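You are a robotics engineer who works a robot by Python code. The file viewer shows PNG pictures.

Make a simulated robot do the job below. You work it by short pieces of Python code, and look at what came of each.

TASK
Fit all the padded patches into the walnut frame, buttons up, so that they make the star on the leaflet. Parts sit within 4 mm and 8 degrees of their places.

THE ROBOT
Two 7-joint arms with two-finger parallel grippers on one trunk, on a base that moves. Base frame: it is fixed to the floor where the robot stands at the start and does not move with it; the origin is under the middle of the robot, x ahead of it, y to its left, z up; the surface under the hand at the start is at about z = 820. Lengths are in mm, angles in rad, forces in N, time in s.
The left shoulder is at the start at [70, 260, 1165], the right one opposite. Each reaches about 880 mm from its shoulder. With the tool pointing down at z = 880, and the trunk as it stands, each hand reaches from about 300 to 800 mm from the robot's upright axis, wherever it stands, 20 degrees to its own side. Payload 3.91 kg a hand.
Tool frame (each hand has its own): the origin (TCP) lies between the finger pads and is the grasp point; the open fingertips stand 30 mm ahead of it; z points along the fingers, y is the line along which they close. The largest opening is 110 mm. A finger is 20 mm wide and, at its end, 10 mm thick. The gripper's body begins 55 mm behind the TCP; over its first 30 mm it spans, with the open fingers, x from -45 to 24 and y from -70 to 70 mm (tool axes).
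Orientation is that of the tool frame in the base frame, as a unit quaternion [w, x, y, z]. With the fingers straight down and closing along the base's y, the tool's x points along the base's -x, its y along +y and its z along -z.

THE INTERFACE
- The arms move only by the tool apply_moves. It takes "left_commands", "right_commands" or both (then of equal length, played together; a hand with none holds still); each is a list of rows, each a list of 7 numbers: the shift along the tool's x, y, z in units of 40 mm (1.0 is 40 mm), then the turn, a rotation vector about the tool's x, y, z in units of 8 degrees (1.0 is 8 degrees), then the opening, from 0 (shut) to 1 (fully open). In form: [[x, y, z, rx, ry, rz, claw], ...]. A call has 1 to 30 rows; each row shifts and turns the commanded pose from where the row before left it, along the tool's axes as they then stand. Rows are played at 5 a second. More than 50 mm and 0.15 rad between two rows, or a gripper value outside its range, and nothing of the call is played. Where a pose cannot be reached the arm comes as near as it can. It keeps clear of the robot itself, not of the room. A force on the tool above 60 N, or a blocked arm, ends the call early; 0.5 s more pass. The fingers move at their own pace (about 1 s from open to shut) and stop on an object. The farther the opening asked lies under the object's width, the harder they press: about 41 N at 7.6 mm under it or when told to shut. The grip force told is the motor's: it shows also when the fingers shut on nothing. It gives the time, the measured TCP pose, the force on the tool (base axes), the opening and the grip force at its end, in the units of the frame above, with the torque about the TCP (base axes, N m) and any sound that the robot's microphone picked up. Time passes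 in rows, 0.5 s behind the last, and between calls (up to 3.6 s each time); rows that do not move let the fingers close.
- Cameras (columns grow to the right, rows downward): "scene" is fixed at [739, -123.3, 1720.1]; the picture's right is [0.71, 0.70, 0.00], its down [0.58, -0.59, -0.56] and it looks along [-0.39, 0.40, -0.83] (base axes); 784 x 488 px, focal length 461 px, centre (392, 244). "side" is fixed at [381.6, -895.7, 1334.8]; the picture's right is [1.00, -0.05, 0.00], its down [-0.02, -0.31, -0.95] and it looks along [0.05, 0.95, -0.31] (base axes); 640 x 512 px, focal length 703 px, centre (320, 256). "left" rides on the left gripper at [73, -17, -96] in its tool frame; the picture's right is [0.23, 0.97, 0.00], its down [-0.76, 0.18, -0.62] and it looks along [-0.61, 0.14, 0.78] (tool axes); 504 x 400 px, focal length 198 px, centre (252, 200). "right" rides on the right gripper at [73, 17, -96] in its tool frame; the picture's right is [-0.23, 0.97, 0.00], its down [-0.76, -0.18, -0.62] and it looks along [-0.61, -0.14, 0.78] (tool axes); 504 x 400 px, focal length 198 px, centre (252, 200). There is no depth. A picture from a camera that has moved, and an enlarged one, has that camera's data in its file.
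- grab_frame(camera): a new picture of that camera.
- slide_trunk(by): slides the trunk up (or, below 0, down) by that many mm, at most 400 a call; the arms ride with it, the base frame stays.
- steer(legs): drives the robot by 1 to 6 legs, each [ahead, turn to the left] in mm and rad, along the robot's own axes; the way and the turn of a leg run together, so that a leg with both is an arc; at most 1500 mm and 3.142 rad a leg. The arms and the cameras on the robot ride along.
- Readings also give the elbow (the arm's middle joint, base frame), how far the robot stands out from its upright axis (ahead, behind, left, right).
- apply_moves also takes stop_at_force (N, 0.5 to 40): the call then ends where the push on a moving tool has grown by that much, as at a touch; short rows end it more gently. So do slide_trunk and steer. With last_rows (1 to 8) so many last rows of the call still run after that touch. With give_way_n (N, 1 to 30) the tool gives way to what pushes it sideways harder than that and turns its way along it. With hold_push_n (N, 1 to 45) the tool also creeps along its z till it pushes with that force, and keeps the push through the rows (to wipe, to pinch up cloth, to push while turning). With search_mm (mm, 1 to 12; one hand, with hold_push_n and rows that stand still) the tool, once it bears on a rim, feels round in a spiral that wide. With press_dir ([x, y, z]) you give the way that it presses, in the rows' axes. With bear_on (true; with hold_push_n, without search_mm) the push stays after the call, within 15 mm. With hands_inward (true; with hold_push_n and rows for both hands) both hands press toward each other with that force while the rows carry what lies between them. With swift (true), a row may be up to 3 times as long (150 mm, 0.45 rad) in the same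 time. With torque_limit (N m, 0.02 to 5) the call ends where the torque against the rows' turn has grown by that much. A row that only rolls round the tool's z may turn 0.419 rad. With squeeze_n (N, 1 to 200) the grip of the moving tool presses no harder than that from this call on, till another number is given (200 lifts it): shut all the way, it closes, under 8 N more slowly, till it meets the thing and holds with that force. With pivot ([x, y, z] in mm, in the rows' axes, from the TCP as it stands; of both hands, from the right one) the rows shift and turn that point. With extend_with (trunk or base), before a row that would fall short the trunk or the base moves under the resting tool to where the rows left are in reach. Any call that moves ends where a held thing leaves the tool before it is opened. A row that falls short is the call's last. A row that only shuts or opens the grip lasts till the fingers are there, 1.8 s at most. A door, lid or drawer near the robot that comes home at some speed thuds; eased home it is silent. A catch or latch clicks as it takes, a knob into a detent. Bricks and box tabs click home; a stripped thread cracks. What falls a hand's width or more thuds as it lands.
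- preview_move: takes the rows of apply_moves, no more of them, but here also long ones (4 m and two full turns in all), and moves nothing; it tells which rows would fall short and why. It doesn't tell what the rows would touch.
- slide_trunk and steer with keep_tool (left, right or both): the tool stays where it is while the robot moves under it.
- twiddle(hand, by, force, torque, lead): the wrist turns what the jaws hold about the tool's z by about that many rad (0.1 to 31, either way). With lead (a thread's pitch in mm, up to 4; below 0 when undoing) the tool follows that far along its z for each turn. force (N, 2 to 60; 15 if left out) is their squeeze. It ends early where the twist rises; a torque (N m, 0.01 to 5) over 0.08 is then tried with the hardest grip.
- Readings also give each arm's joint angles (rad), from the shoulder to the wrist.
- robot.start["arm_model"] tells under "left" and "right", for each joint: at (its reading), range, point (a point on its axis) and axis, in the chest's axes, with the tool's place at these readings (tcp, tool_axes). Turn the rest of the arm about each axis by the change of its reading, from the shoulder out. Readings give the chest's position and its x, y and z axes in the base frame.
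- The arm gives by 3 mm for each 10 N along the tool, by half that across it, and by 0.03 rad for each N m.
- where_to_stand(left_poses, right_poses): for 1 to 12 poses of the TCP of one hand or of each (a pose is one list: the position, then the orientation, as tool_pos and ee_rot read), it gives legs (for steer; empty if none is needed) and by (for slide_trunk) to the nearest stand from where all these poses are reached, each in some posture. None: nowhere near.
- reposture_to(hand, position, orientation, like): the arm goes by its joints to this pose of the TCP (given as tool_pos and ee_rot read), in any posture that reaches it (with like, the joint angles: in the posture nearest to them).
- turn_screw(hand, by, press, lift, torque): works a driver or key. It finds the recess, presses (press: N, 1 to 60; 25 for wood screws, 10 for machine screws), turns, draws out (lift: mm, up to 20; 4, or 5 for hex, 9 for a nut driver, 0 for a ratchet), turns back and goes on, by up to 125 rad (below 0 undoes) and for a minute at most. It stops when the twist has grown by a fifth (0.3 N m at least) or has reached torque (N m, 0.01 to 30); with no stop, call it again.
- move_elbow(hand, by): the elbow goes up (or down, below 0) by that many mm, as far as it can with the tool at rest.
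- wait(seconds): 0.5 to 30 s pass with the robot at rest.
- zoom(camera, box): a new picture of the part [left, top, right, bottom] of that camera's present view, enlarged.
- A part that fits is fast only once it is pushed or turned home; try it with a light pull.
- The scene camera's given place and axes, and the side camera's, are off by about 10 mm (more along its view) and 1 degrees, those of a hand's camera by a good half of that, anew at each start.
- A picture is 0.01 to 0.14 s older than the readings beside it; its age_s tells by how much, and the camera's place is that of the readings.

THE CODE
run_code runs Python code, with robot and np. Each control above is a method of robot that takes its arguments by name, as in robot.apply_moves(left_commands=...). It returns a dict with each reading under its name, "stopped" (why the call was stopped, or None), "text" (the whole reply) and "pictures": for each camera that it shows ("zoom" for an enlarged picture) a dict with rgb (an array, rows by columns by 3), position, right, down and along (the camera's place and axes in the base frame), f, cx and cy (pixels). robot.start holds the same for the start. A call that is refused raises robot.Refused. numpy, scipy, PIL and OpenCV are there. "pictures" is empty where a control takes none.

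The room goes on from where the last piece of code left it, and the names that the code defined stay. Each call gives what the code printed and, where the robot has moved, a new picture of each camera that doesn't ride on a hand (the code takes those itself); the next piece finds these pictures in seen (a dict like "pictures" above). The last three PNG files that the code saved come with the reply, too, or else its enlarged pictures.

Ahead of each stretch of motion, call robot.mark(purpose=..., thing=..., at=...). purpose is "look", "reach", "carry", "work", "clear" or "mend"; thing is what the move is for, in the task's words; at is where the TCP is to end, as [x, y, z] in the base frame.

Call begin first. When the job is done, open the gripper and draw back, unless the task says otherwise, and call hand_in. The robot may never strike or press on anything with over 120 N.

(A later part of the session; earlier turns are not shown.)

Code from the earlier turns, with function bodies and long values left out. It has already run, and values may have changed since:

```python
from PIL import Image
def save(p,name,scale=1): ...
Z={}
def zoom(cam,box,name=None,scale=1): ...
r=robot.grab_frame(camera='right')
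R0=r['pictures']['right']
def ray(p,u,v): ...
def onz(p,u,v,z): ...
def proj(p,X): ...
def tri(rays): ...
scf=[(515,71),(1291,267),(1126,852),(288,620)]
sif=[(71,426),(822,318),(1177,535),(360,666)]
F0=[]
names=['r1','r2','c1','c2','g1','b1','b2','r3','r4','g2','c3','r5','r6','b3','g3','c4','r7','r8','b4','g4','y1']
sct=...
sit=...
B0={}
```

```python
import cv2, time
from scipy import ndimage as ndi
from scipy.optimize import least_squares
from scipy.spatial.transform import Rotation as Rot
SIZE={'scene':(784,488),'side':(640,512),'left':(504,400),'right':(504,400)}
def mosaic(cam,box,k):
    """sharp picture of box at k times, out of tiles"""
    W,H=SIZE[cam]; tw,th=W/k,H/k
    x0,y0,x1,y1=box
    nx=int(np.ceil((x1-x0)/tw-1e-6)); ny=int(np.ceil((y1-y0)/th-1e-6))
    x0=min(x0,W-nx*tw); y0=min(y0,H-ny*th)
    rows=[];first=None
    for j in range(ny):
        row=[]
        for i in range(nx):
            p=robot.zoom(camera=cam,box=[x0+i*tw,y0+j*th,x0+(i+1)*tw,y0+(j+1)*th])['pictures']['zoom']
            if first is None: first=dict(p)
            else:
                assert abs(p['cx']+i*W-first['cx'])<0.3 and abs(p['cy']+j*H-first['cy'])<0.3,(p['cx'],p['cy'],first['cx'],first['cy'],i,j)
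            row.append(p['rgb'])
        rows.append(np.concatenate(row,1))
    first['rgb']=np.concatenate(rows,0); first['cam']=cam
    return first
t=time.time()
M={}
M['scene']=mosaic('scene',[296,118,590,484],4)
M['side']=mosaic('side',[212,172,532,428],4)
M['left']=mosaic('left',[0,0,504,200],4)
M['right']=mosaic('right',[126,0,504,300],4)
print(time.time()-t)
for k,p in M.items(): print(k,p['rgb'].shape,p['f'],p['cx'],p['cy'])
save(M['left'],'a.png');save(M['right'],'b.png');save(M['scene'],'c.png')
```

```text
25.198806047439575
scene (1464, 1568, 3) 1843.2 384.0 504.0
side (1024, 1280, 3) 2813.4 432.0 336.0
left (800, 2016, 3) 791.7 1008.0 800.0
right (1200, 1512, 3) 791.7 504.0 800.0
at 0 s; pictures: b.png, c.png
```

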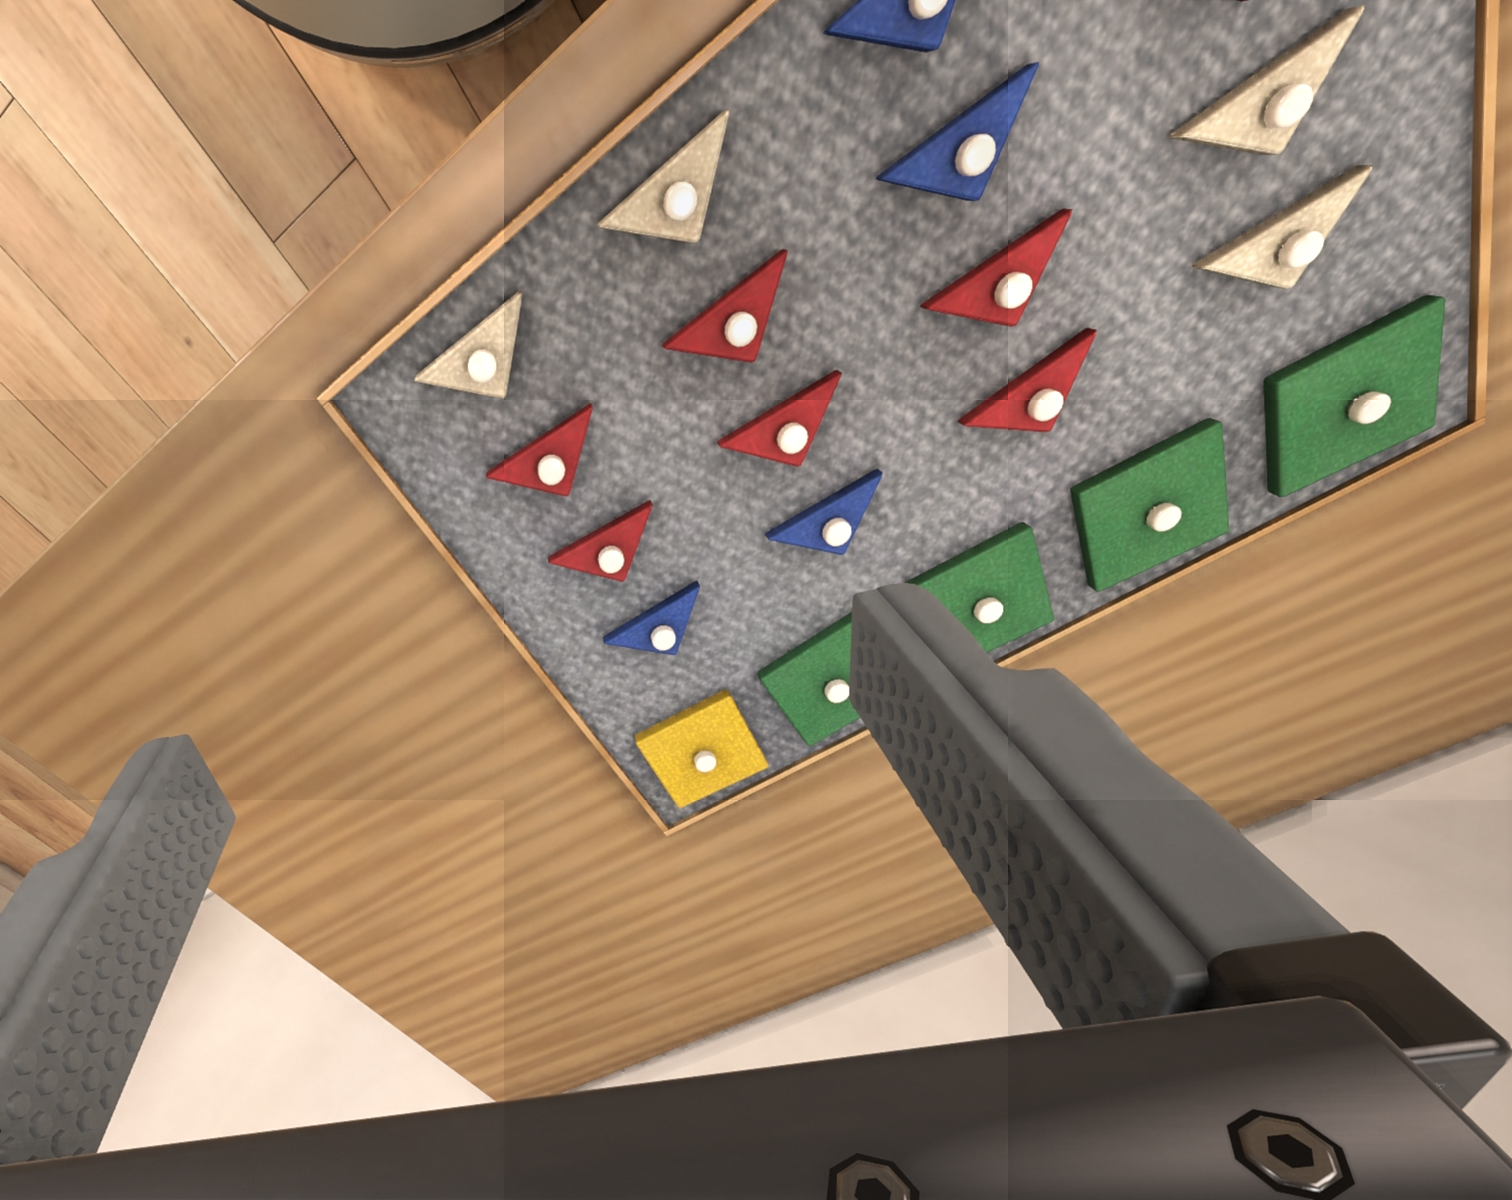

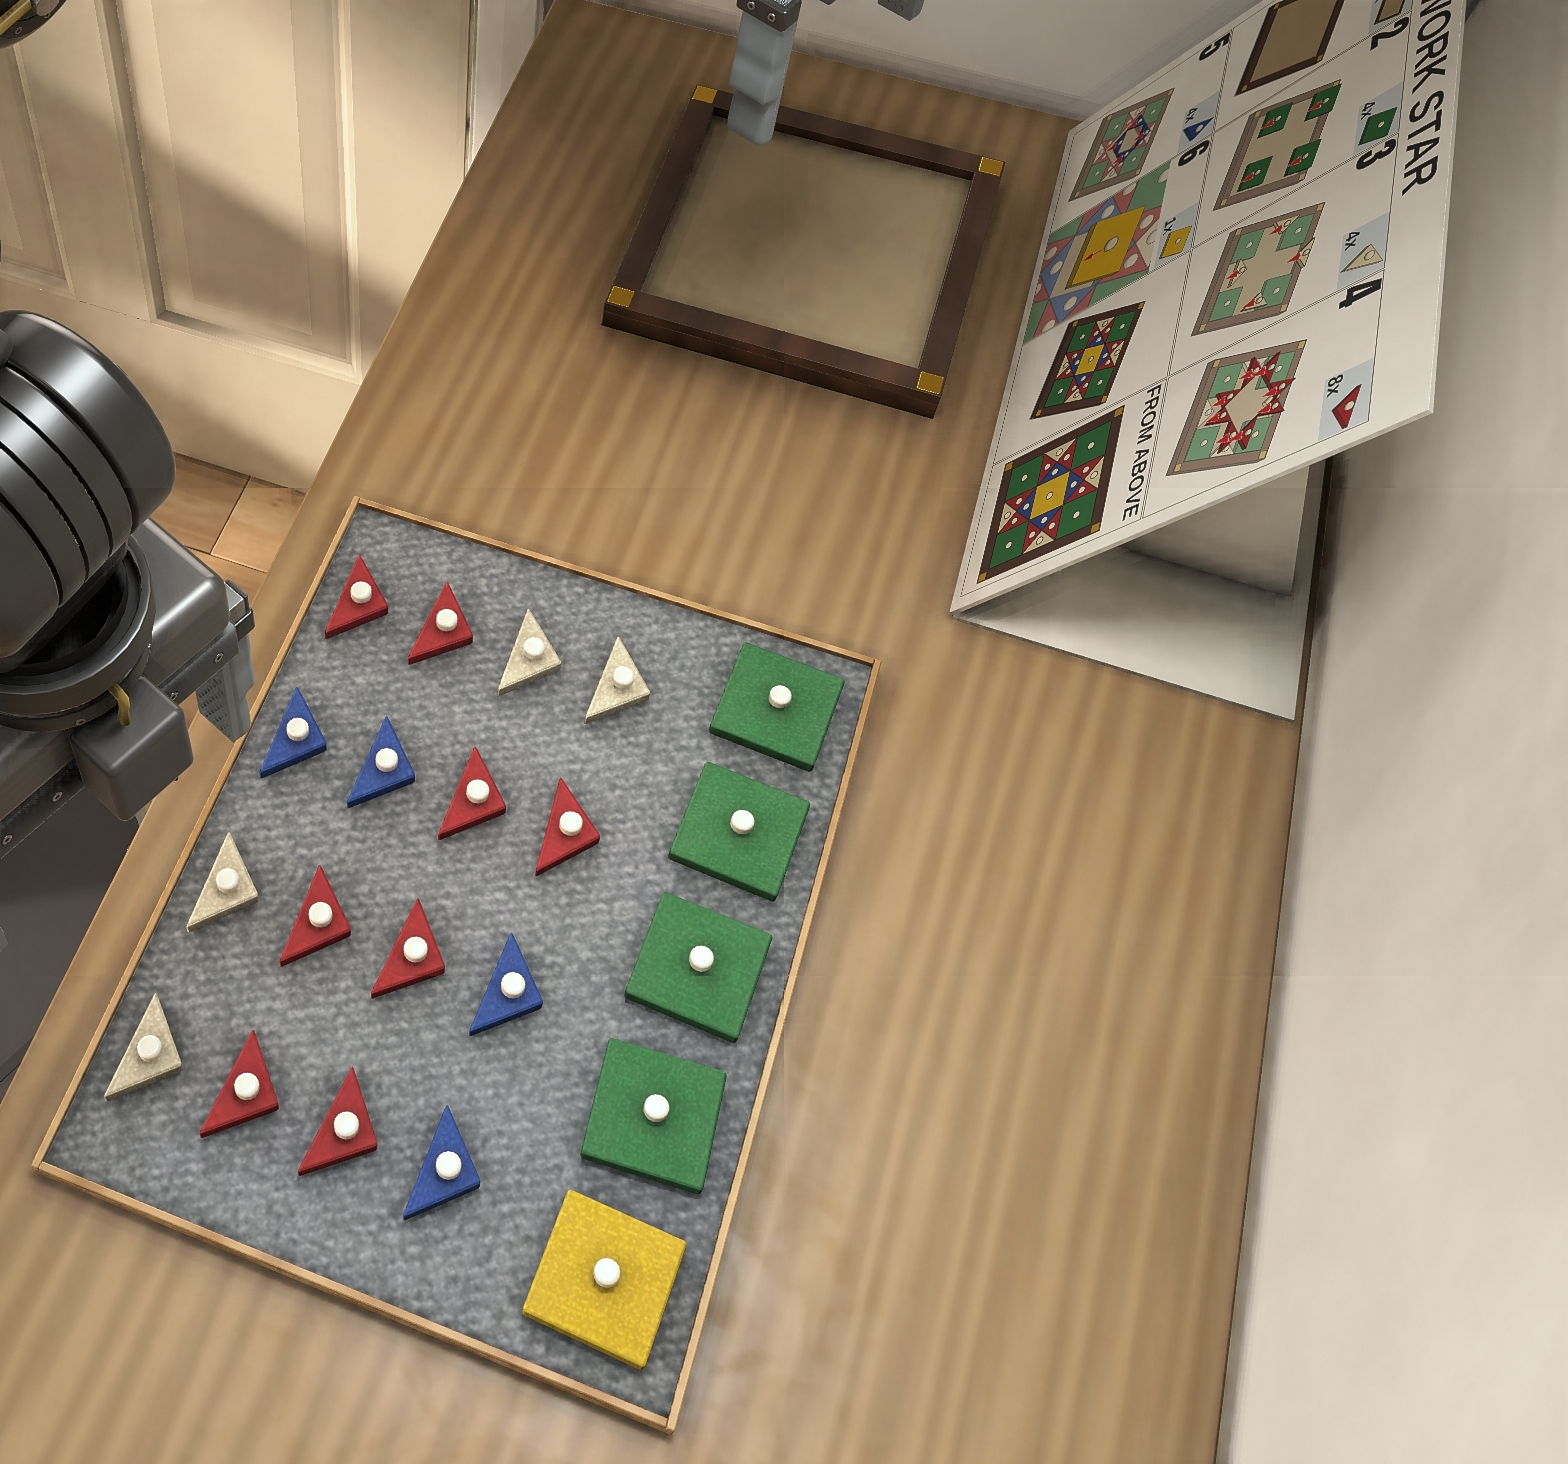

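View /workdir/runs/start0/a.png

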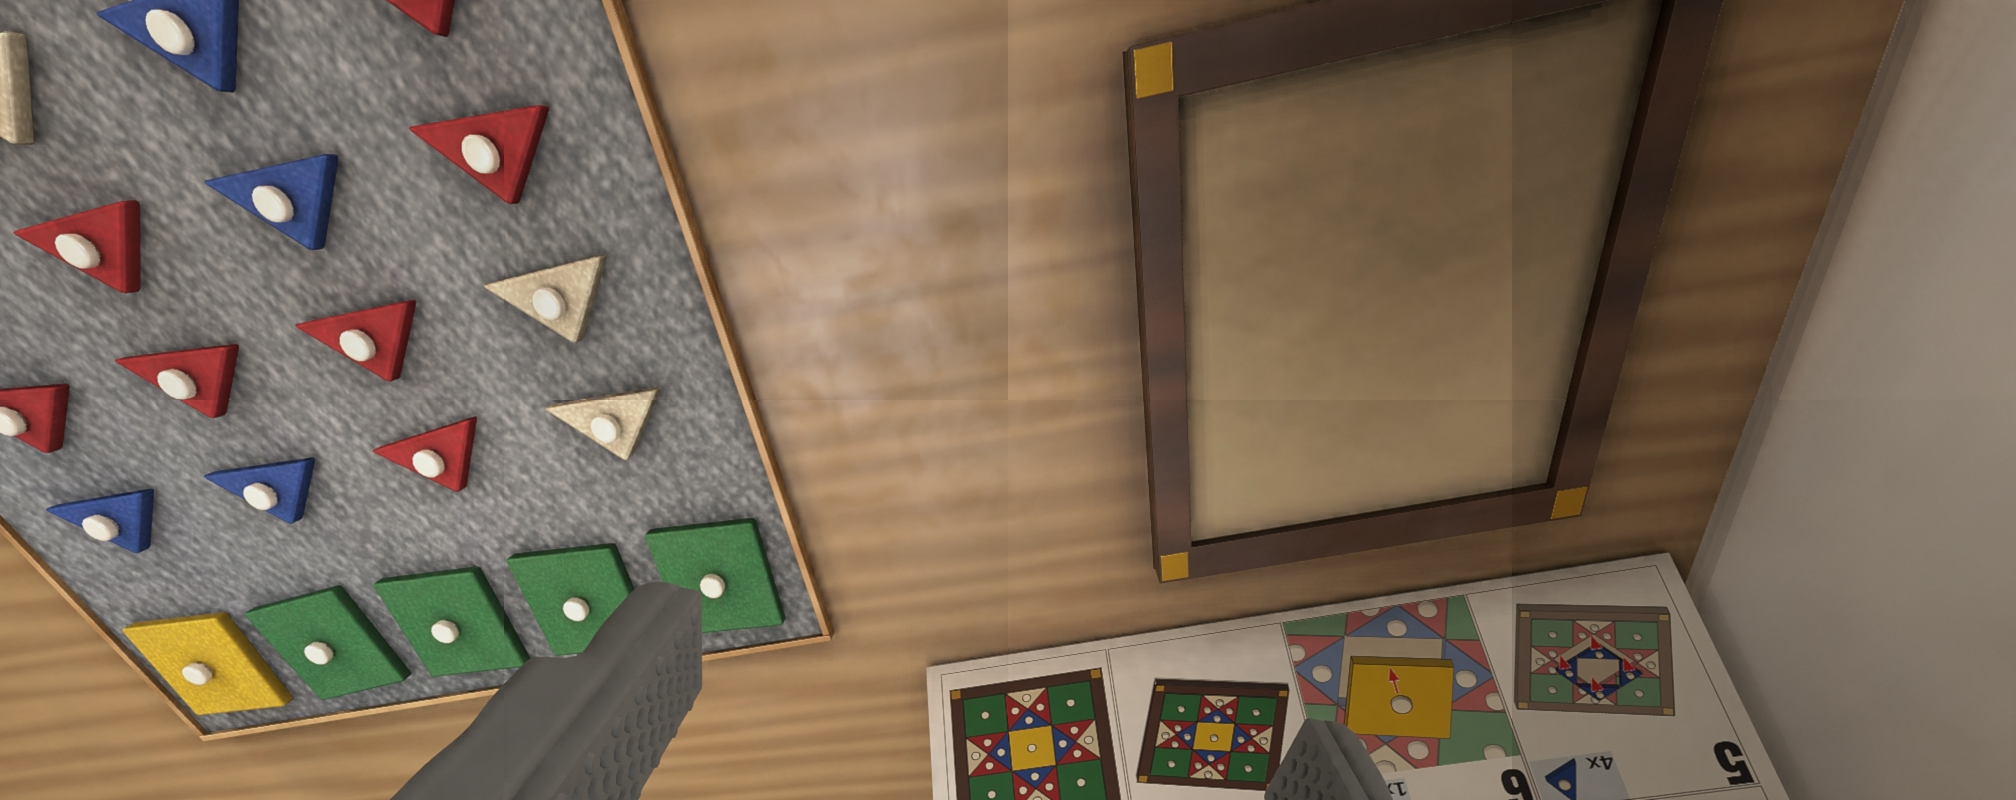

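```python
# seeds
seed={}
seed['scene']=dict(zip(names,[(360,592),(446,619),(533,647),(623,676),(780,696),(297,729),(386,759),(477,790),(570,822),(742,821),(227,879),(320,914),(415,949),(513,985),(701,958),(149,1047),(246,1086),(346,1125),(448,1165),(656,1107),(607,1273)]))
seed['left']={'b1':(170,32),'r2':(480,153),'b2':(273,203),'r5':(77,251),'c1':(549,302),'r3':(357,345),'r6':(176,383),'c2':(604,428),'r4':(429,463),'b3':(260,495),'b4':(100,527),'g1':(712,586),'g2':(576,608),'g3':(444,631),'g4':(318,653),'y1':(197,673)}
seed['right']={'c3':(680,200),'b2':(975,154),'c1':(1289,105),'c2':(1302,248),'r3':(1013,290),'r5':(740,329),'c4':(482,365),'r4':(1045,404),'r6':(792,438),'r7':(551,469),'b3':(836,532),'r8':(610,559),'b4':(663,637),'g1':(1369,407),'g2':(1163,516),'g3':(988,609),'y1':(705,761)}
seed['side']={}
for n,b in zip(names,sit):
    o,d=ray(Z['si_tray'],b[0]/2,b[1]/2+3); seed['side'][n]=tuple(proj(M['side'],o+d*1000))
def blob(p,uv,R=40,kind='button'):
    im=p['rgb'];u,v=int(uv[0]),int(uv[1])
    x0,y0=max(u-R,0),max(v-R,0)
    s=im[y0:v+R,x0:u+R].astype(float)
    if kind=='button':
        g=s[...,2]; c=np.median(g[v-y0-3:v-y0+4,u-x0-3:u-x0+4]); m=g>0.78*c
        m=ndi.binary_opening(m,iterations=3)
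    else:
        g=s[...,0]-s[...,2]; c=np.median(g[v-y0-2:v-y0+3,u-x0-2:u-x0+3]); m=g>0.72*c
        m=ndi.binary_opening(ndi.binary_closing(m),iterations=2)
    lab,n=ndi.label(m); m=lab==lab[v-y0,u-x0]
    yy,xx=np.nonzero(m); return np.array([xx.mean()+x0+.5,yy.mean()+y0+.5]),m.sum()
obs=[]
for cam in seed:
    for n,uv in seed[cam].items():
        if n[0]=='c' : continue
        c,a=blob(M[cam],uv); obs.append((cam,n,c))
        if np.linalg.norm(c-uv)>4: print(cam,n,c,uv,a)
for i,(a,b) in enumerate(zip(scf,sif)):
    o,d=ray(Z['sc_frame'],a[0]/2,a[1]/2); obs.append(('scene','F%d'%i,proj(M['scene'],o+d*1000)))
    o,d=ray(Z['si_frame'],b[0]/2,b[1]/2); obs.append(('side','F%d'%i,proj(M['side'],o+d*1000)))
for i,uv in {1:(1569,502),2:(1174,566),3:(1153,69)}.items():
    c,a=blob(M['left'],uv,kind='brass'); print(i,c,a); obs.append(('left','F%d'%i,c))
def adj(p,d):
    """camera p with offsets d: 3 mm in own axes, 3 rad in own axes"""
    R=np.stack([p['right'],p['down'],p['along']],1).astype(float)
    U,_,Vt=np.linalg.svd(R);R=U@Vt
    q=dict(p); q['position']=np.array(p['position'])+R@d[:3]
    R2=R@Rot.from_rotvec(d[3:]).as_matrix(); q['right'],q['down'],q['along']=R2.T
    return q
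cams=['scene','side','left','right']
pn=[n for n in names if n[0]!='c']+['F0','F1','F2','F3']
x0=np.concatenate([np.zeros(24),[850,850]]+[(B0[n] if n in B0 else F0[int(n[1])])[:2] for n in pn])
sig={'scene':[6,6,12,.012,.012,.012],'side':[6,6,12,.012,.012,.012],'left':[3,3,6,.007,.007,.007],'right':[3,3,6,.007,.007,.007]}
def unpack(x):
    C={c:adj(M[c],x[6*i:6*i+6]) for i,c in enumerate(cams)}
    P={n:np.array([x[26+2*i],x[27+2*i],x[25] if n[0]=='F' else x[24]]) for i,n in enumerate(pn)}
    return C,P
def res(x):
    C,P=unpack(x)
    r=[(proj(C[c],P[n])-uv)/0.6 for c,n,uv in obs]
    r+=[x[6*i:6*i+6]/np.array(sig[c]) for i,c in enumerate(cams)]
    return np.concatenate(r)
s=least_squares(res,x0,loss='soft_l1',x_scale='jac')
C1,P1=unpack(s.x)
print(np.sqrt(np.mean(s.fun[:-24]**2))*.6)
cov=np.linalg.inv(s.jac.T@s.jac);sd=np.sqrt(np.diag(cov))
for i,c in enumerate(cams): print(c,s.x[6*i:6*i+3],np.degrees(s.x[6*i+3:6*i+6]),sd[6*i:6*i+3],np.degrees(sd[6*i+3:6*i+6]))
for n in pn: print(n,P1[n])
print(sd[24:30])
print([np.linalg.norm(P1['F%d'%i]-P1['F%d'%((i+1)%4)]) for i in range(4)])
D0={c:s.x[6*i:6*i+6].copy() for i,c in enumerate(cams)}
```

```text
left b1 [165.09  31.39] (170, 32) 1105
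left b2 [268.66 204.13] (273, 203) 799
left r5 [ 72.56 251.31] (77, 251) 730
left r6 [172.66 385.29] (176, 383) 557
left b3 [256.69 497.88] (260, 495) 435
left b4 [ 96.03 529.04] (100, 527) 427
right b2 [979.38 154.58] (975, 154) 943
right r3 [1017.78  290.49] (1013, 290) 687
right r4 [1049.13  405.89] (1045, 404) 588
right g1 [1374.74  408.7 ] (1369, 407) 594
right g2 [1167.87  518.63] (1163, 516) 470
right g3 [991.05 612.4 ] (988, 609) 377
side r1 [213.22 548.06] (np.float64(212.85396717733326), np.float64(552.784470388154)) 280
side r2 [320.32 527.83] (np.float64(320.3793911952499), np.float64(532.4484669243564)) 297
side b1 [295.45 627.99] (np.float64(296.1665003589444), np.float64(632.2161292473645)) 359
side b2 [408.72 604.06] (np.float64(408.5353881751506), np.float64(608.9745092138187)) 310
side r3 [518.66 581.16] (np.float64(517.9983184080072), np.float64(586.7013529121919)) 305
side r4 [623.28 559.85] (np.float64(624.5552358943625), np.float64(564.4280319105397)) 332
side r5 [509.97 692.61] (np.float64(511.2225993497899), np.float64(697.1248616684907)) 418
side r6 [625.11 665.95] (np.float64(625.5289309084733), np.float64(670.0088306376765)) 363
side b3 [736.98 640.64] (np.float64(736.9293960337446), np.float64(645.798520492365)) 380
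side g3 [844.92 562.84] (np.float64(845.4213099006245), np.float64(567.3446628998572)) 294
side r7 [627.86 792.99] (np.float64(628.4410952931833), np.float64(797.8681749741133)) 440
side r8 [749.4  763.36] (np.float64(749.5283617237978), np.float64(767.8466351142704)) 428
side g4 [953.69 632.03] (np.float64(953.9202183818436), np.float64(636.1228247106121)) 332
1 [1568.86  502.67] 750
2 [1174.78  566.54] 626
3 [1153.8    70.21] 1782
0.2695974126258815
scene [  0.23  -3.42 -16.07] [ 0.6  -0.32  0.69] [3.29 3.96 5.74] [0.11 0.16 0.19]
side [ 3.61 -1.64  1.05] [-0.49 -0.28  0.56] [4.71 4.05 7.81] [0.05 0.2  0.09]
left [-0.75  0.88 -4.09] [ 0.15 -0.11 -0.08] [2.88 2.7  4.5 ] [0.11 0.15 0.17]
right [ 0.08 -3.55 11.09] [ 0.08 -0.2   0.06] [2.41 2.85 4.28] [0.16 0.18 0.18]
r1 [337.87 257.76 847.15]
r2 [385.53 277.88 847.15]
g1 [550.6  368.1  847.15]
b1 [374.23 171.47 847.15]
b2 [421.99 191.56 847.15]
r3 [469.75 211.83 847.15]
r4 [517.38 231.87 847.15]
g2 [581.64 294.72 847.15]
r5 [458.41 105.21 847.15]
r6 [506.15 125.39 847.15]
b3 [554.   145.56 847.15]
g3 [612.77 221.26 847.15]
r7 [494.98  18.93 847.15]
r8 [542.69  39.05 847.15]
b4 [590.35  59.22 847.15]
g4 [643.84 147.79 847.15]
y1 [674.8   74.41 847.15]
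F0 [223.72 714.38 844.18]
F1 [406.72 790.94 844.18]
F2 [483.82 608.36 844.18]
F3 [301.24 531.42 844.18]
[4.66 4.74 3.27 2.23 3.3  2.2 ]
[np.float64(198.37563161069966), np.float64(198.19204869459062), np.float64(198.1325998412854), np.float64(198.70423919721304)]
at 0 s; pictures: none, as the robot has not moved
```

```python
TH=np.radians(22.8)
E1=np.array([np.cos(TH),np.sin(TH),0]);E2=np.array([-np.sin(TH),np.cos(TH),0]);EZ=np.array([0,0,1.])
FC=np.mean([P1['F%d'%i] for i in range(4)],0);print(FC)
def loc(X): 
    X=np.asarray(X)-FC*[1,1,0]; return np.stack([X@E1,X@E2,X@EZ],-1)
def ortho(p,c,half,z,s=4,th=None):
    th=TH if th is None else th
    e1=np.array([np.cos(th),np.sin(th),0]);e2=np.array([-np.sin(th),np.cos(th),0])
    hx,hy=half if hasattr(half,'__len__') else (half,half)
    a=(np.arange(int(2*hx*s))+.5)/s-hx; b=hy-(np.arange(int(2*hy*s))+.5)/s
    X=np.array([c[0],c[1],z])+a[None,:,None]*e1+b[:,None,None]*e2
    uv=proj(p,X).astype(np.float32)-.5
    return cv2.remap(p['rgb'],uv[...,0],uv[...,1],cv2.INTER_CUBIC)
sc=C1['scene']
print('wall foot',[loc(onz(sc,u,v,820)) for u,v in [(556,2),(800,57),(1060,115)]])
print('wall foot L',[loc(onz(C1['left'],u,v,820)) for u,v in [(1900,5),(1690,580)]])
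print('leaflet foot',[loc(onz(sc,u,v,820)) for u,v in [(953,617),(1070,135)]])
print('table edge',[loc(onz(sc,u,v,820)) for u,v in [(556,2),(305,493),(0,1110)]])
def viaz(pz,pm,pc,u,v):
    o,d=ray(pz,u,v); uv=proj(pm,o+d*1000); return ray(pc,*uv)
# leaflet's top near corner
full=robot.grab_frame(camera='side')['pictures']['side']
X,e=tri([ray(sc,1432,413),viaz(full,M['side'],C1['side'],450.5,141)]);print('leaflet top',loc(X),e)
X,e=tri([ray(sc,953,617),viaz(full,M['side'],C1['side'],387,272)]);print('leaflet foot',loc(X),e)
for nm,a,b in [('outer top F3',(243,637),(337,684)),('outer bot F3',(236,696),(342,778)),('outer top F2',(1153,889),(1224,541)),('outer bot F2',(1134,949),(1225,630)),('inner top F1',(1246,284),(806,335)),('inner bot F1',(1240,305),(806,364)),('inner top F0',(540,105),(122,432))]:
    X,e=tri([viaz(Z['sc_frame'],M['scene'],sc,a[0]/2,a[1]/2),viaz(Z['si_frame'],M['side'],C1['side'],b[0]/2,b[1]/2)]);print(nm,loc(X),np.array(e))
for n in pn: print(n,loc(P1[n]))
Image.fromarray(ortho(sc,FC,130,844)).save('a.png')
```

```text
[353.87 661.28 844.18]
wall foot [array([-233.86,  182.8 ,  820.  ]), array([-49.49, 187.72, 820.  ]), array([136.16, 193.3 , 820.  ])]
wall foot L [array([-70.05, 190.22, 820.  ]), array([166.97, 193.7 , 820.  ])]
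leaflet foot [array([ 148.37, -245.03,  820.  ]), array([146.03, 175.67, 820.  ])]
table edge [array([-233.86,  182.8 ,  820.  ]), array([-235.83, -297.44,  820.  ]), array([-232.66, -695.05,  820.  ])]
leaflet top [ 294.13 -251.48 1089.53] [np.float64(1.5121856060807743), np.float64(1.5121856060808678)]
leaflet foot [ 147.88 -249.13  825.74] [np.float64(0.15842382837391872), np.float64(0.1584238283738916)]
outer top F3 [-107.18 -108.17  844.06] [0.01 0.01]
outer bot F3 [-107.   -107.88  822.43] [0.1 0.1]
outer top F2 [ 107.24 -107.65  844.13] [0.34 0.34]
outer bot F2 [ 107.82 -107.48  822.4 ] [0.05 0.05]
inner top F1 [ 89.99  89.54 843.84] [0.19 0.19]
inner bot F1 [ 90.27  90.45 835.91] [0.11 0.11]
inner top F0 [-89.96  89.46 844.12] [0.13 0.13]
r1 [-171.13 -365.79  847.15]
r2 [-119.39 -365.71  847.15]
g1 [  67.74 -346.51  847.15]
b1 [-171.04 -459.42  847.15]
b2 [-119.23 -459.41  847.15]
r3 [ -67.34 -459.23  847.15]
r4 [ -15.67 -459.22  847.15]
g2 [  67.92 -426.18  847.15]
r5 [-119.11 -553.12  847.15]
r6 [ -67.29 -553.03  847.15]
b3 [ -15.36 -552.97  847.15]
g3 [  68.15 -505.96  847.15]
r7 [-118.84 -646.83  847.15]
r8 [ -67.06 -646.78  847.15]
b4 [ -15.3  -646.65  847.15]
g4 [  68.32 -585.73  847.15]
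y1 [  68.43 -665.37  847.15]
F0 [-99.41  99.39 844.18]
F1 [ 98.96  99.06 844.18]
F2 [ 99.29 -99.13 844.18]
F3 [-98.84 -99.31 844.18]
at 0 s; pictures: a.png
```

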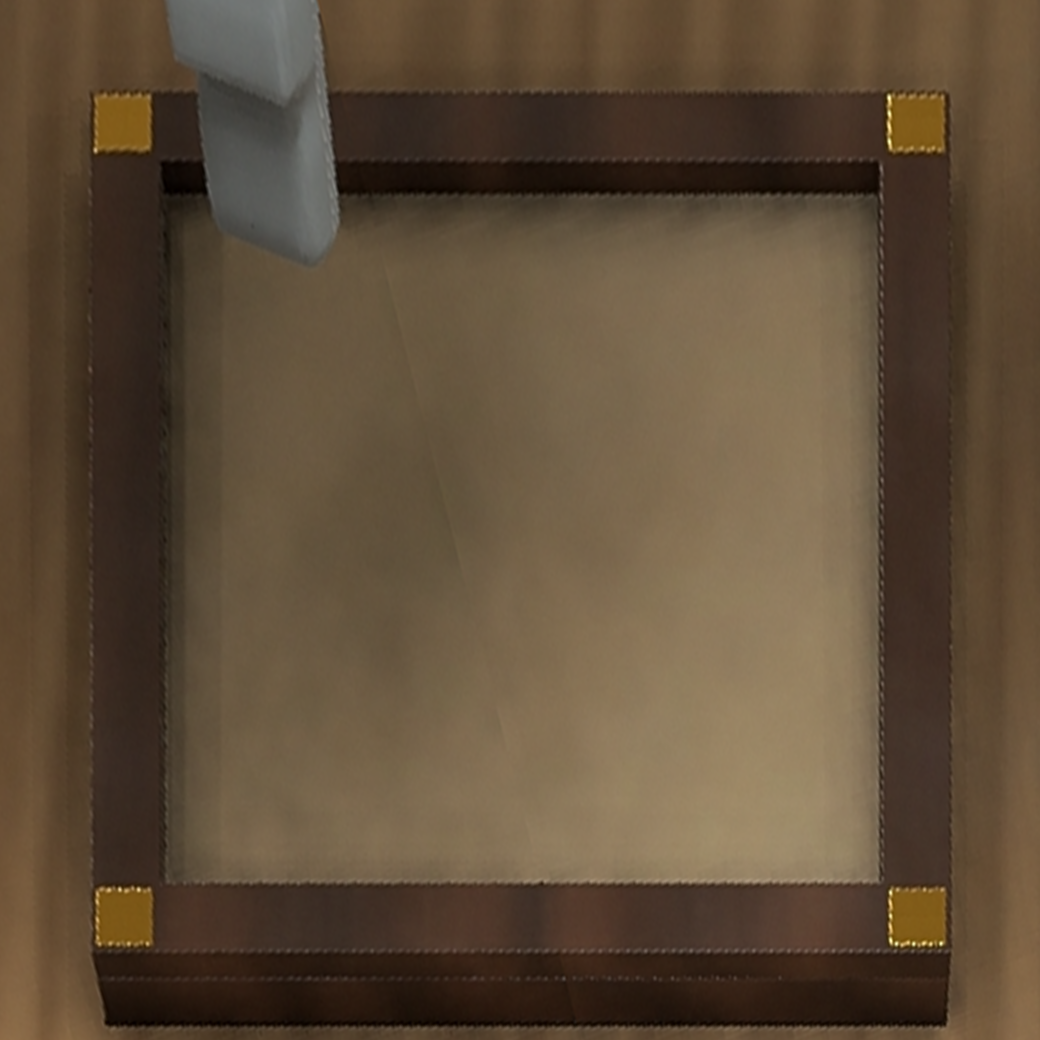

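```python
from PIL import ImageDraw
SH={'a':58.5,'rt':11.5,'t':10.,'b':0.8}   # square side, triangle inradius, thickness, edge rounding
def poly(kind,sh=None,inset=0):
    sh=sh or SH
    if kind in 'gy':
        h=sh['a']/2-inset; return np.array([[h,-h],[h,h],[-h,h],[-h,-h]])
    r=sh['rt']-inset; k=r*(1+np.sqrt(2))
    return np.array([[-r,-k],[r*np.sqrt(2),0],[-r,k]])   # origin at incentre, apex +x, ccw
def Rz(a): return np.array([[np.cos(a),-np.sin(a),0],[np.sin(a),np.cos(a),0],[0,0,1]])
def pedges(kind,T,sh=None):
    """edges of the inset prism; T=(R,top centre). returns [side][top/bottom]=(A,B), outward normals"""
    sh=sh or SH;R,c=T;b=sh['b'];q=poly(kind,sh,b);n=len(q)
    top=np.c_[q,np.full(n,-b)]@R.T+c; bot=np.c_[q,np.full(n,-sh['t']+b)]@R.T+c
    out=[]
    for i in range(n):
        d=top[(i+1)%n]-top[i];d/=np.linalg.norm(d);nn=np.cross(d,R[:,2])
        out.append(((top[i],top[(i+1)%n]),(bot[i],bot[(i+1)%n]),nn))
    return out
SIG={'r':[1,-.7,-.3],'g':[-.8,1,-.2],'b':[-1,0,1],'y':[.6,.4,-1],'c':[1,.2,-.9]}
def rays(p,uv):
    uv=np.asarray(uv);d=np.array(p['along'])+np.outer((uv[:,0]-p['cx'])/p['f'],p['right'])+np.outer((uv[:,1]-p['cy'])/p['f'],p['down'])
    return d/np.linalg.norm(d,axis=1)[:,None]
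def find_edge(p,A,B,outv,off,w,sig,lo=.12,hi=.88,n=14,sm=1.2,minc=2.0,mask=None):
    """edge points near the line A-B, moved outward by off mm; the signal falls outward. w: search in mm"""
    o=np.array(p['position']);pts=[];H,W=p['rgb'].shape[:2]
    d=(B-A)/np.linalg.norm(B-A)
    nn=np.cross(d,A-o);nn/=np.linalg.norm(nn)
    if nn@outv<0: nn=-nn
    for s in np.linspace(lo,hi,n):
        X=A+(B-A)*s+nn*off
        if (X-o)@p['along']<20: continue
        if mask is not None and mask(X): continue
        u=proj(p,X);t=proj(p,X+d)-u;t/=np.linalg.norm(t);m=np.array([t[1],-t[0]]);k=(proj(p,X+nn)-u)@m
        if k<0:m=-m;k=-k
        wp=max(w*k,3);ss=np.arange(-wp-4,wp+4.01,.25)
        G=u+ss[:,None,None]*m+np.arange(-3,3.1,1)[None,:,None]*t-.5
        if G[...,0].min()<0 or G[...,1].min()<0 or G[...,0].max()>W-1 or G[...,1].max()>H-1: continue
        pr=cv2.remap(p['rgb'],G[...,0].astype(np.float32),G[...,1].astype(np.float32),cv2.INTER_LINEAR).astype(float).mean(1)
        g=-ndi.gaussian_filter1d(pr@np.array(sig,float),sm*4,order=1)*4
        g2=g[16:-16];i=np.argmax(g2)
        if i==0 or i==len(g2)-1 or g2[i]<minc: continue
        a,b,c=g2[i-1:i+2];di=.5*(a-c)/(a-2*b+c)
        pts.append(u+m*(ss[16+i]+di*.25))
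    return np.array(pts).reshape(-1,2)
def line_res(p,uv,A,B,outv,off):
    o=np.array(p['position']);D=rays(p,uv);d=(B-A)/np.linalg.norm(B-A)
    N=np.cross(D,d);N/=np.linalg.norm(N,axis=1)[:,None];N*=np.sign(N@outv)[:,None]
    return N@(o-A)-off
def sil(p,kind,T,sh=None):
    o=np.array(p['position']);out=[]
    for i,(top,bot,nn) in enumerate(pedges(kind,T,sh)):
        if (o-top[0])@nn>0: out.append((i,1,bot,nn-T[0][:,2]*.3))
        else: out.append((i,0,top,nn+T[0][:,2]*.3))
    return out
def patch_obs(p,kind,T,w,mask=None,sig=None,**k):
    ob=[]
    for i,tb,(A,B),ov in sil(p,kind,T):
        uv=find_edge(p,A,B,ov,SH['b'],w,SIG[kind] if sig is None else sig,mask=mask,**k)
        if len(uv)>=3: ob.append((i,tb,uv))
    return ob
def patch_res(p,kind,T,ob,sh=None):
    sh=sh or SH;E=pedges(kind,T,sh)
    r=[line_res(p,uv,*E[i][tb],E[i][2]+T[0][:,2]*(.3-.6*tb),sh['b']) for i,tb,uv in ob]
    return np.concatenate(r) if r else np.zeros(0)
def TT(x,y,a,z): return (Rz(a),np.array([x,y,z]))
ZT=836.5
PP={}
for n in names:
    if n in P1: c=P1[n][:2]
    else: c=onz(sc,*seed['scene'][n],846)[:2]
    best=None
    for a0 in np.radians([-8,-4,0,4,8]):
        x=np.array([*c,TH+a0])
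        for w in (3,1.5):
            ob=patch_obs(sc,n[0],TT(*x,ZT),w)
            s=least_squares(lambda x:patch_res(sc,n[0],TT(*x,ZT),ob),x,loss='soft_l1',f_scale=.3);x=s.x
        sc_=np.sum(np.abs(s.fun)<.7)
        if best is None or sc_>best[0]: best=(sc_,x,np.median(s.fun))
    PP[n]=best[1];print(n,best[0],best[1][:2]-c,np.degrees(best[1][2]-TH).round(1),best[2].round(2))
```

```text
r1 42 [-1.75  1.37] 1.6 0.12
r2 42 [-1.48  1.47] -2.8 0.12
c1 28 [-3.07  3.02] 1.1 -0.39
c2 28 [-1.21  1.81] -1.4 0.0
g1 56 [-0.55  1.75] -3.5 -0.06
b1 42 [-1.43  1.14] 1.9 0.13
b2 41 [-1.22  1.24] -0.8 0.16
r3 33 [-1.26  1.16] -0.6 0.11
r4 30 [-2.42  2.06] 4.8 -0.37
g2 56 [-0.42  1.39] -3.7 -0.04
c3 30 [-2.6  2. ] 0.8 -0.54
r5 31 [-1.32  1.21] 1.1 0.07
r6 37 [-1.94  1.96] -5.0 -0.4
b3 42 [-1.96  2.04] -2.4 -0.26
g3 56 [-0.38  1.09] -2.7 -0.0
c4 42 [-2.17  1.94] -1.1 -0.27
r7 41 [-2.    1.81] -3.8 -0.28
r8 41 [-1.62  1.8 ] -5.7 -0.24
b4 42 [-1.27  1.51] -1.2 -0.14
g4 47 [-0.27  0.82] 3.9 0.11
y1 56 [-0.09  0.61] -3.0 0.15
at 0 s; pictures: none, as the robot has not moved
```

```python
vis={'scene':names,'side':names,'left':[n for n in seed['left'] if n not in('b1','g1','g2','g3')],'right':[n for n in seed['right']]}
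vis['right'].remove('g3')
xs=np.concatenate([D0[c] for c in cams]+[[838.,SH['a'],SH['rt'],SH['t'],SH['b']],[FC[0],FC[1],TH,844.2,99.15]]+[np.r_[P1[n][:2] if n in P1 else PP[n][:2]+[1.8,-1.8],PP[n][2]] for n in names])
BR=np.array([[-1,1],[1,1],[1,-1],[-1,-1.]])
def up2(x):
    C={c:adj(M[c],x[6*i:6*i+6]) for i,c in enumerate(cams)}
    sh=dict(a=x[25],rt=x[26],t=x[27],b=x[28])
    T={n:TT(*x[34+3*i:37+3*i],x[24]) for i,n in enumerate(names)}
    Fp=np.c_[BR*x[33],np.zeros(4)]@Rz(x[31]).T+[x[29],x[30],x[32]]
    return C,sh,T,Fp
def res2(x,OB):
    C,sh,T,Fp=up2(x)
    r=[patch_res(C[c],n[0],T[n],ob,sh)/.25 for (c,n),ob in OB.items()]
    r+=[(proj(C[c],Fp[int(n[1])])-uv)/.25 for c,n,uv in obs if n[0]=='F']
    r+=[x[6*i:6*i+6]/np.array(sig[c]) for i,c in enumerate(cams)]+[[(x[28]-.8)/.3]]
    return np.concatenate(r)
t=time.time()
for w in (3,2,1.2):
    C,sh,T,Fp=up2(xs);SH.update(sh)
    OB={(c,n):patch_obs(C[c],n[0],T[n],w,n=8) for c in cams for n in vis[c]}
    s=least_squares(res2,xs,args=(OB,),loss='cauchy',x_scale='jac',max_nfev=8);xs=s.x
    print(w,np.median(np.abs(s.fun))*.25,xs[24:34],time.time()-t)
C2,sh,T2,Fp=up2(xs);SH.update(sh)
for i,c in enumerate(cams): print(c,xs[6*i:6*i+3],np.degrees(xs[6*i+3:6*i+6]))
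for i,n in enumerate(names): print(n,xs[34+3*i:36+3*i],(xs[34+3*i:36+3*i]-P1[n][:2]) if n in P1 else '',np.degrees(xs[36+3*i]-TH).round(1))
```

```text
3 0.7458872196859292 [838.    58.5   11.5   10.     0.8  353.87 661.28   0.4  844.2   99.15] 7.935406923294067
2 0.674402766349979 [838.    58.5   11.5   10.     0.8  353.87 661.28   0.4  844.2   99.15] 14.75093412399292
1.2 0.5635875930495237 [838.    58.5   11.5   10.     0.8  353.87 661.28   0.4  844.2   99.15] 20.754510641098022
scene [  0.23  -3.42 -16.07] [ 0.6  -0.32  0.69]
side [ 3.61 -1.64  1.05] [-0.49 -0.28  0.56]
left [-0.75  0.88 -4.09] [ 0.15 -0.11 -0.08]
right [ 0.08 -3.55 11.09] [ 0.08 -0.2   0.06]
r1 [337.87 257.76] [0. 0.] 1.6
r2 [385.53 277.88] [0. 0.] -2.8
c1 [431.42 299.  ]  1.1
c2 [481.34 318.18]  -1.4
g1 [550.6 368.1] [0. 0.] -3.5
b1 [374.23 171.47] [0. 0.] 1.9
b2 [421.99 191.56] [0. 0.] -0.8
r3 [469.75 211.83] [0. 0.] -0.6
r4 [517.38 231.87] [0. 0.] 4.8
g2 [581.64 294.72] [0. 0.] -3.7
c3 [409.61  85.32]  0.8
r5 [458.41 105.21] [0. 0.] 1.1
r6 [506.15 125.39] [0. 0.] -5.0
b3 [554.   145.56] [0. 0.] -2.4
g3 [612.77 221.26] [0. 0.] -2.7
c4 [446.58  -1.12]  -1.1
r7 [494.98  18.93] [0. 0.] -3.8
r8 [542.69  39.05] [0. 0.] -5.7
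b4 [590.35  59.22] [0. 0.] -1.2
g4 [643.84 147.79] [0. 0.] 3.9
y1 [674.8   74.41] [0. 0.] -3.0
at 0 s; pictures: none, as the robot has not moved
```

```python
def gn(f,x,iters=6,nprior=0,c=2.0,eps=1e-5,ret=False):
    x=np.array(x,float)
    for it in range(iters):
        r=f(x);J=np.empty((len(r),len(x)))
        for j in range(len(x)):
            y=x.copy();y[j]+=eps;J[:,j]=(f(y)-r)/eps
        for k in range(4):
            rr=r if k==0 else r+J@dx
            w=1/(1+(rr/c)**2)
            if nprior: w[-nprior:]=1
            A=J.T@(J*w[:,None]);dx=-np.linalg.solve(A+1e-9*np.eye(len(x)),J.T@(w*r))
        x=x+dx
    if ret: return x,f(x),np.sqrt(np.diag(np.linalg.inv(A+1e-9*np.eye(len(x)))))
    return x
t=time.time()
for w in (3,2,1.2):
    C,sh,T,Fp=up2(xs);SH.update(sh)
    OB={(c,n):patch_obs(C[c],n[0],T[n],w,n=8) for c in cams for n in vis[c]}
    xs,r,sd=gn(lambda x:res2(x,OB),xs,2,nprior=25,ret=True)
    print(w,np.median(np.abs(r))*.25,xs[24:34],sd[24:34],time.time()-t)
C2,sh,T2,Fp=up2(xs);SH.update(sh)
for i,c in enumerate(cams): print(c,xs[6*i:6*i+3],np.degrees(xs[6*i+3:6*i+6]))
for i,n in enumerate(names): print(n,xs[34+3*i:36+3*i],(xs[34+3*i:36+3*i]-P1[n][:2]) if n in P1 else '',np.degrees(xs[36+3*i]-TH).round(1))
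```

```text
3 0.07283657117315334 [853.61  56.71  11.38   9.49   1.62 354.29 646.11   0.4  857.33  96.03] [3.7  0.36 0.07 0.15 0.15 3.12 3.48 0.   3.69 0.61] 12.56939172744751
2 0.06879792235320215 [851.77  56.99  11.45   9.57   1.67 354.17 648.23   0.4  855.5   96.48] [3.71 0.36 0.07 0.15 0.15 3.13 3.48 0.   3.7  0.61] 22.244767665863037
1.2 0.05798859022063452 [847.43  57.65  11.63   9.65   1.75 353.85 653.18   0.4  851.28  97.51] [3.72 0.36 0.08 0.15 0.15 3.14 3.49 0.   3.7  0.61] 31.77042865753174
scene [ 0.5  -6.3  -5.65] [ 0.57 -0.39  0.67]
side [ 2.93 -8.74 19.11] [-0.58 -0.31  0.57]
left [-5.93  0.51 -5.53] [ 0.13 -0.09 -0.11]
right [ 2.91 -4.02  9.04] [-0.02 -0.22  0.08]
r1 [338.33 256.15] [ 0.46 -1.6 ] 1.6
r2 [385.23 276.06] [-0.31 -1.82] -2.8
c1 [432.02 296.07]  1.5
c2 [479.13 315.72]  -1.5
g1 [547.73 364.83] [-2.87 -3.27] -3.5
b1 [374.29 171.42] [ 0.05 -0.06] 1.9
b2 [421.21 191.28] [-0.78 -0.27] -0.8
r3 [468.14 211.08] [-1.62 -0.75] -0.5
r4 [515.09 230.97] [-2.29 -0.9 ] 5.1
g2 [578.3  292.74] [-3.34 -1.98] -3.6
c3 [410.14  86.8 ]  1.5
r5 [457.1  106.53] [-1.32  1.32] 1.2
r6 [504.09 126.36] [-2.06  0.97] -4.1
b3 [551.06 146.24] [-2.94  0.68] -2.4
g3 [608.92 220.53] [-3.84 -0.73] -2.7
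c4 [446.09   2.03]  -1.1
r7 [493.04  21.85] [-1.94  2.91] -3.8
r8 [539.97  41.69] [-2.72  2.65] -5.7
b4 [586.98  61.5 ] [-3.38  2.28] -1.3
g4 [639.52 148.47] [-4.31  0.68] 4.0
y1 [670.05  76.29] [-4.75  1.88] -2.9
at 0 s; pictures: none, as the robot has not moved
```

```python
zoom('side',[290,120,396,220],'si_fing',2)
zoom('left',[110,135,194,202],'l_f1',2)
zoom('left',[300,170,384,237],'l_f2',2)
```

```text
at 0 s; pictures: si_fing.png, l_f1.png, l_f2.png
```

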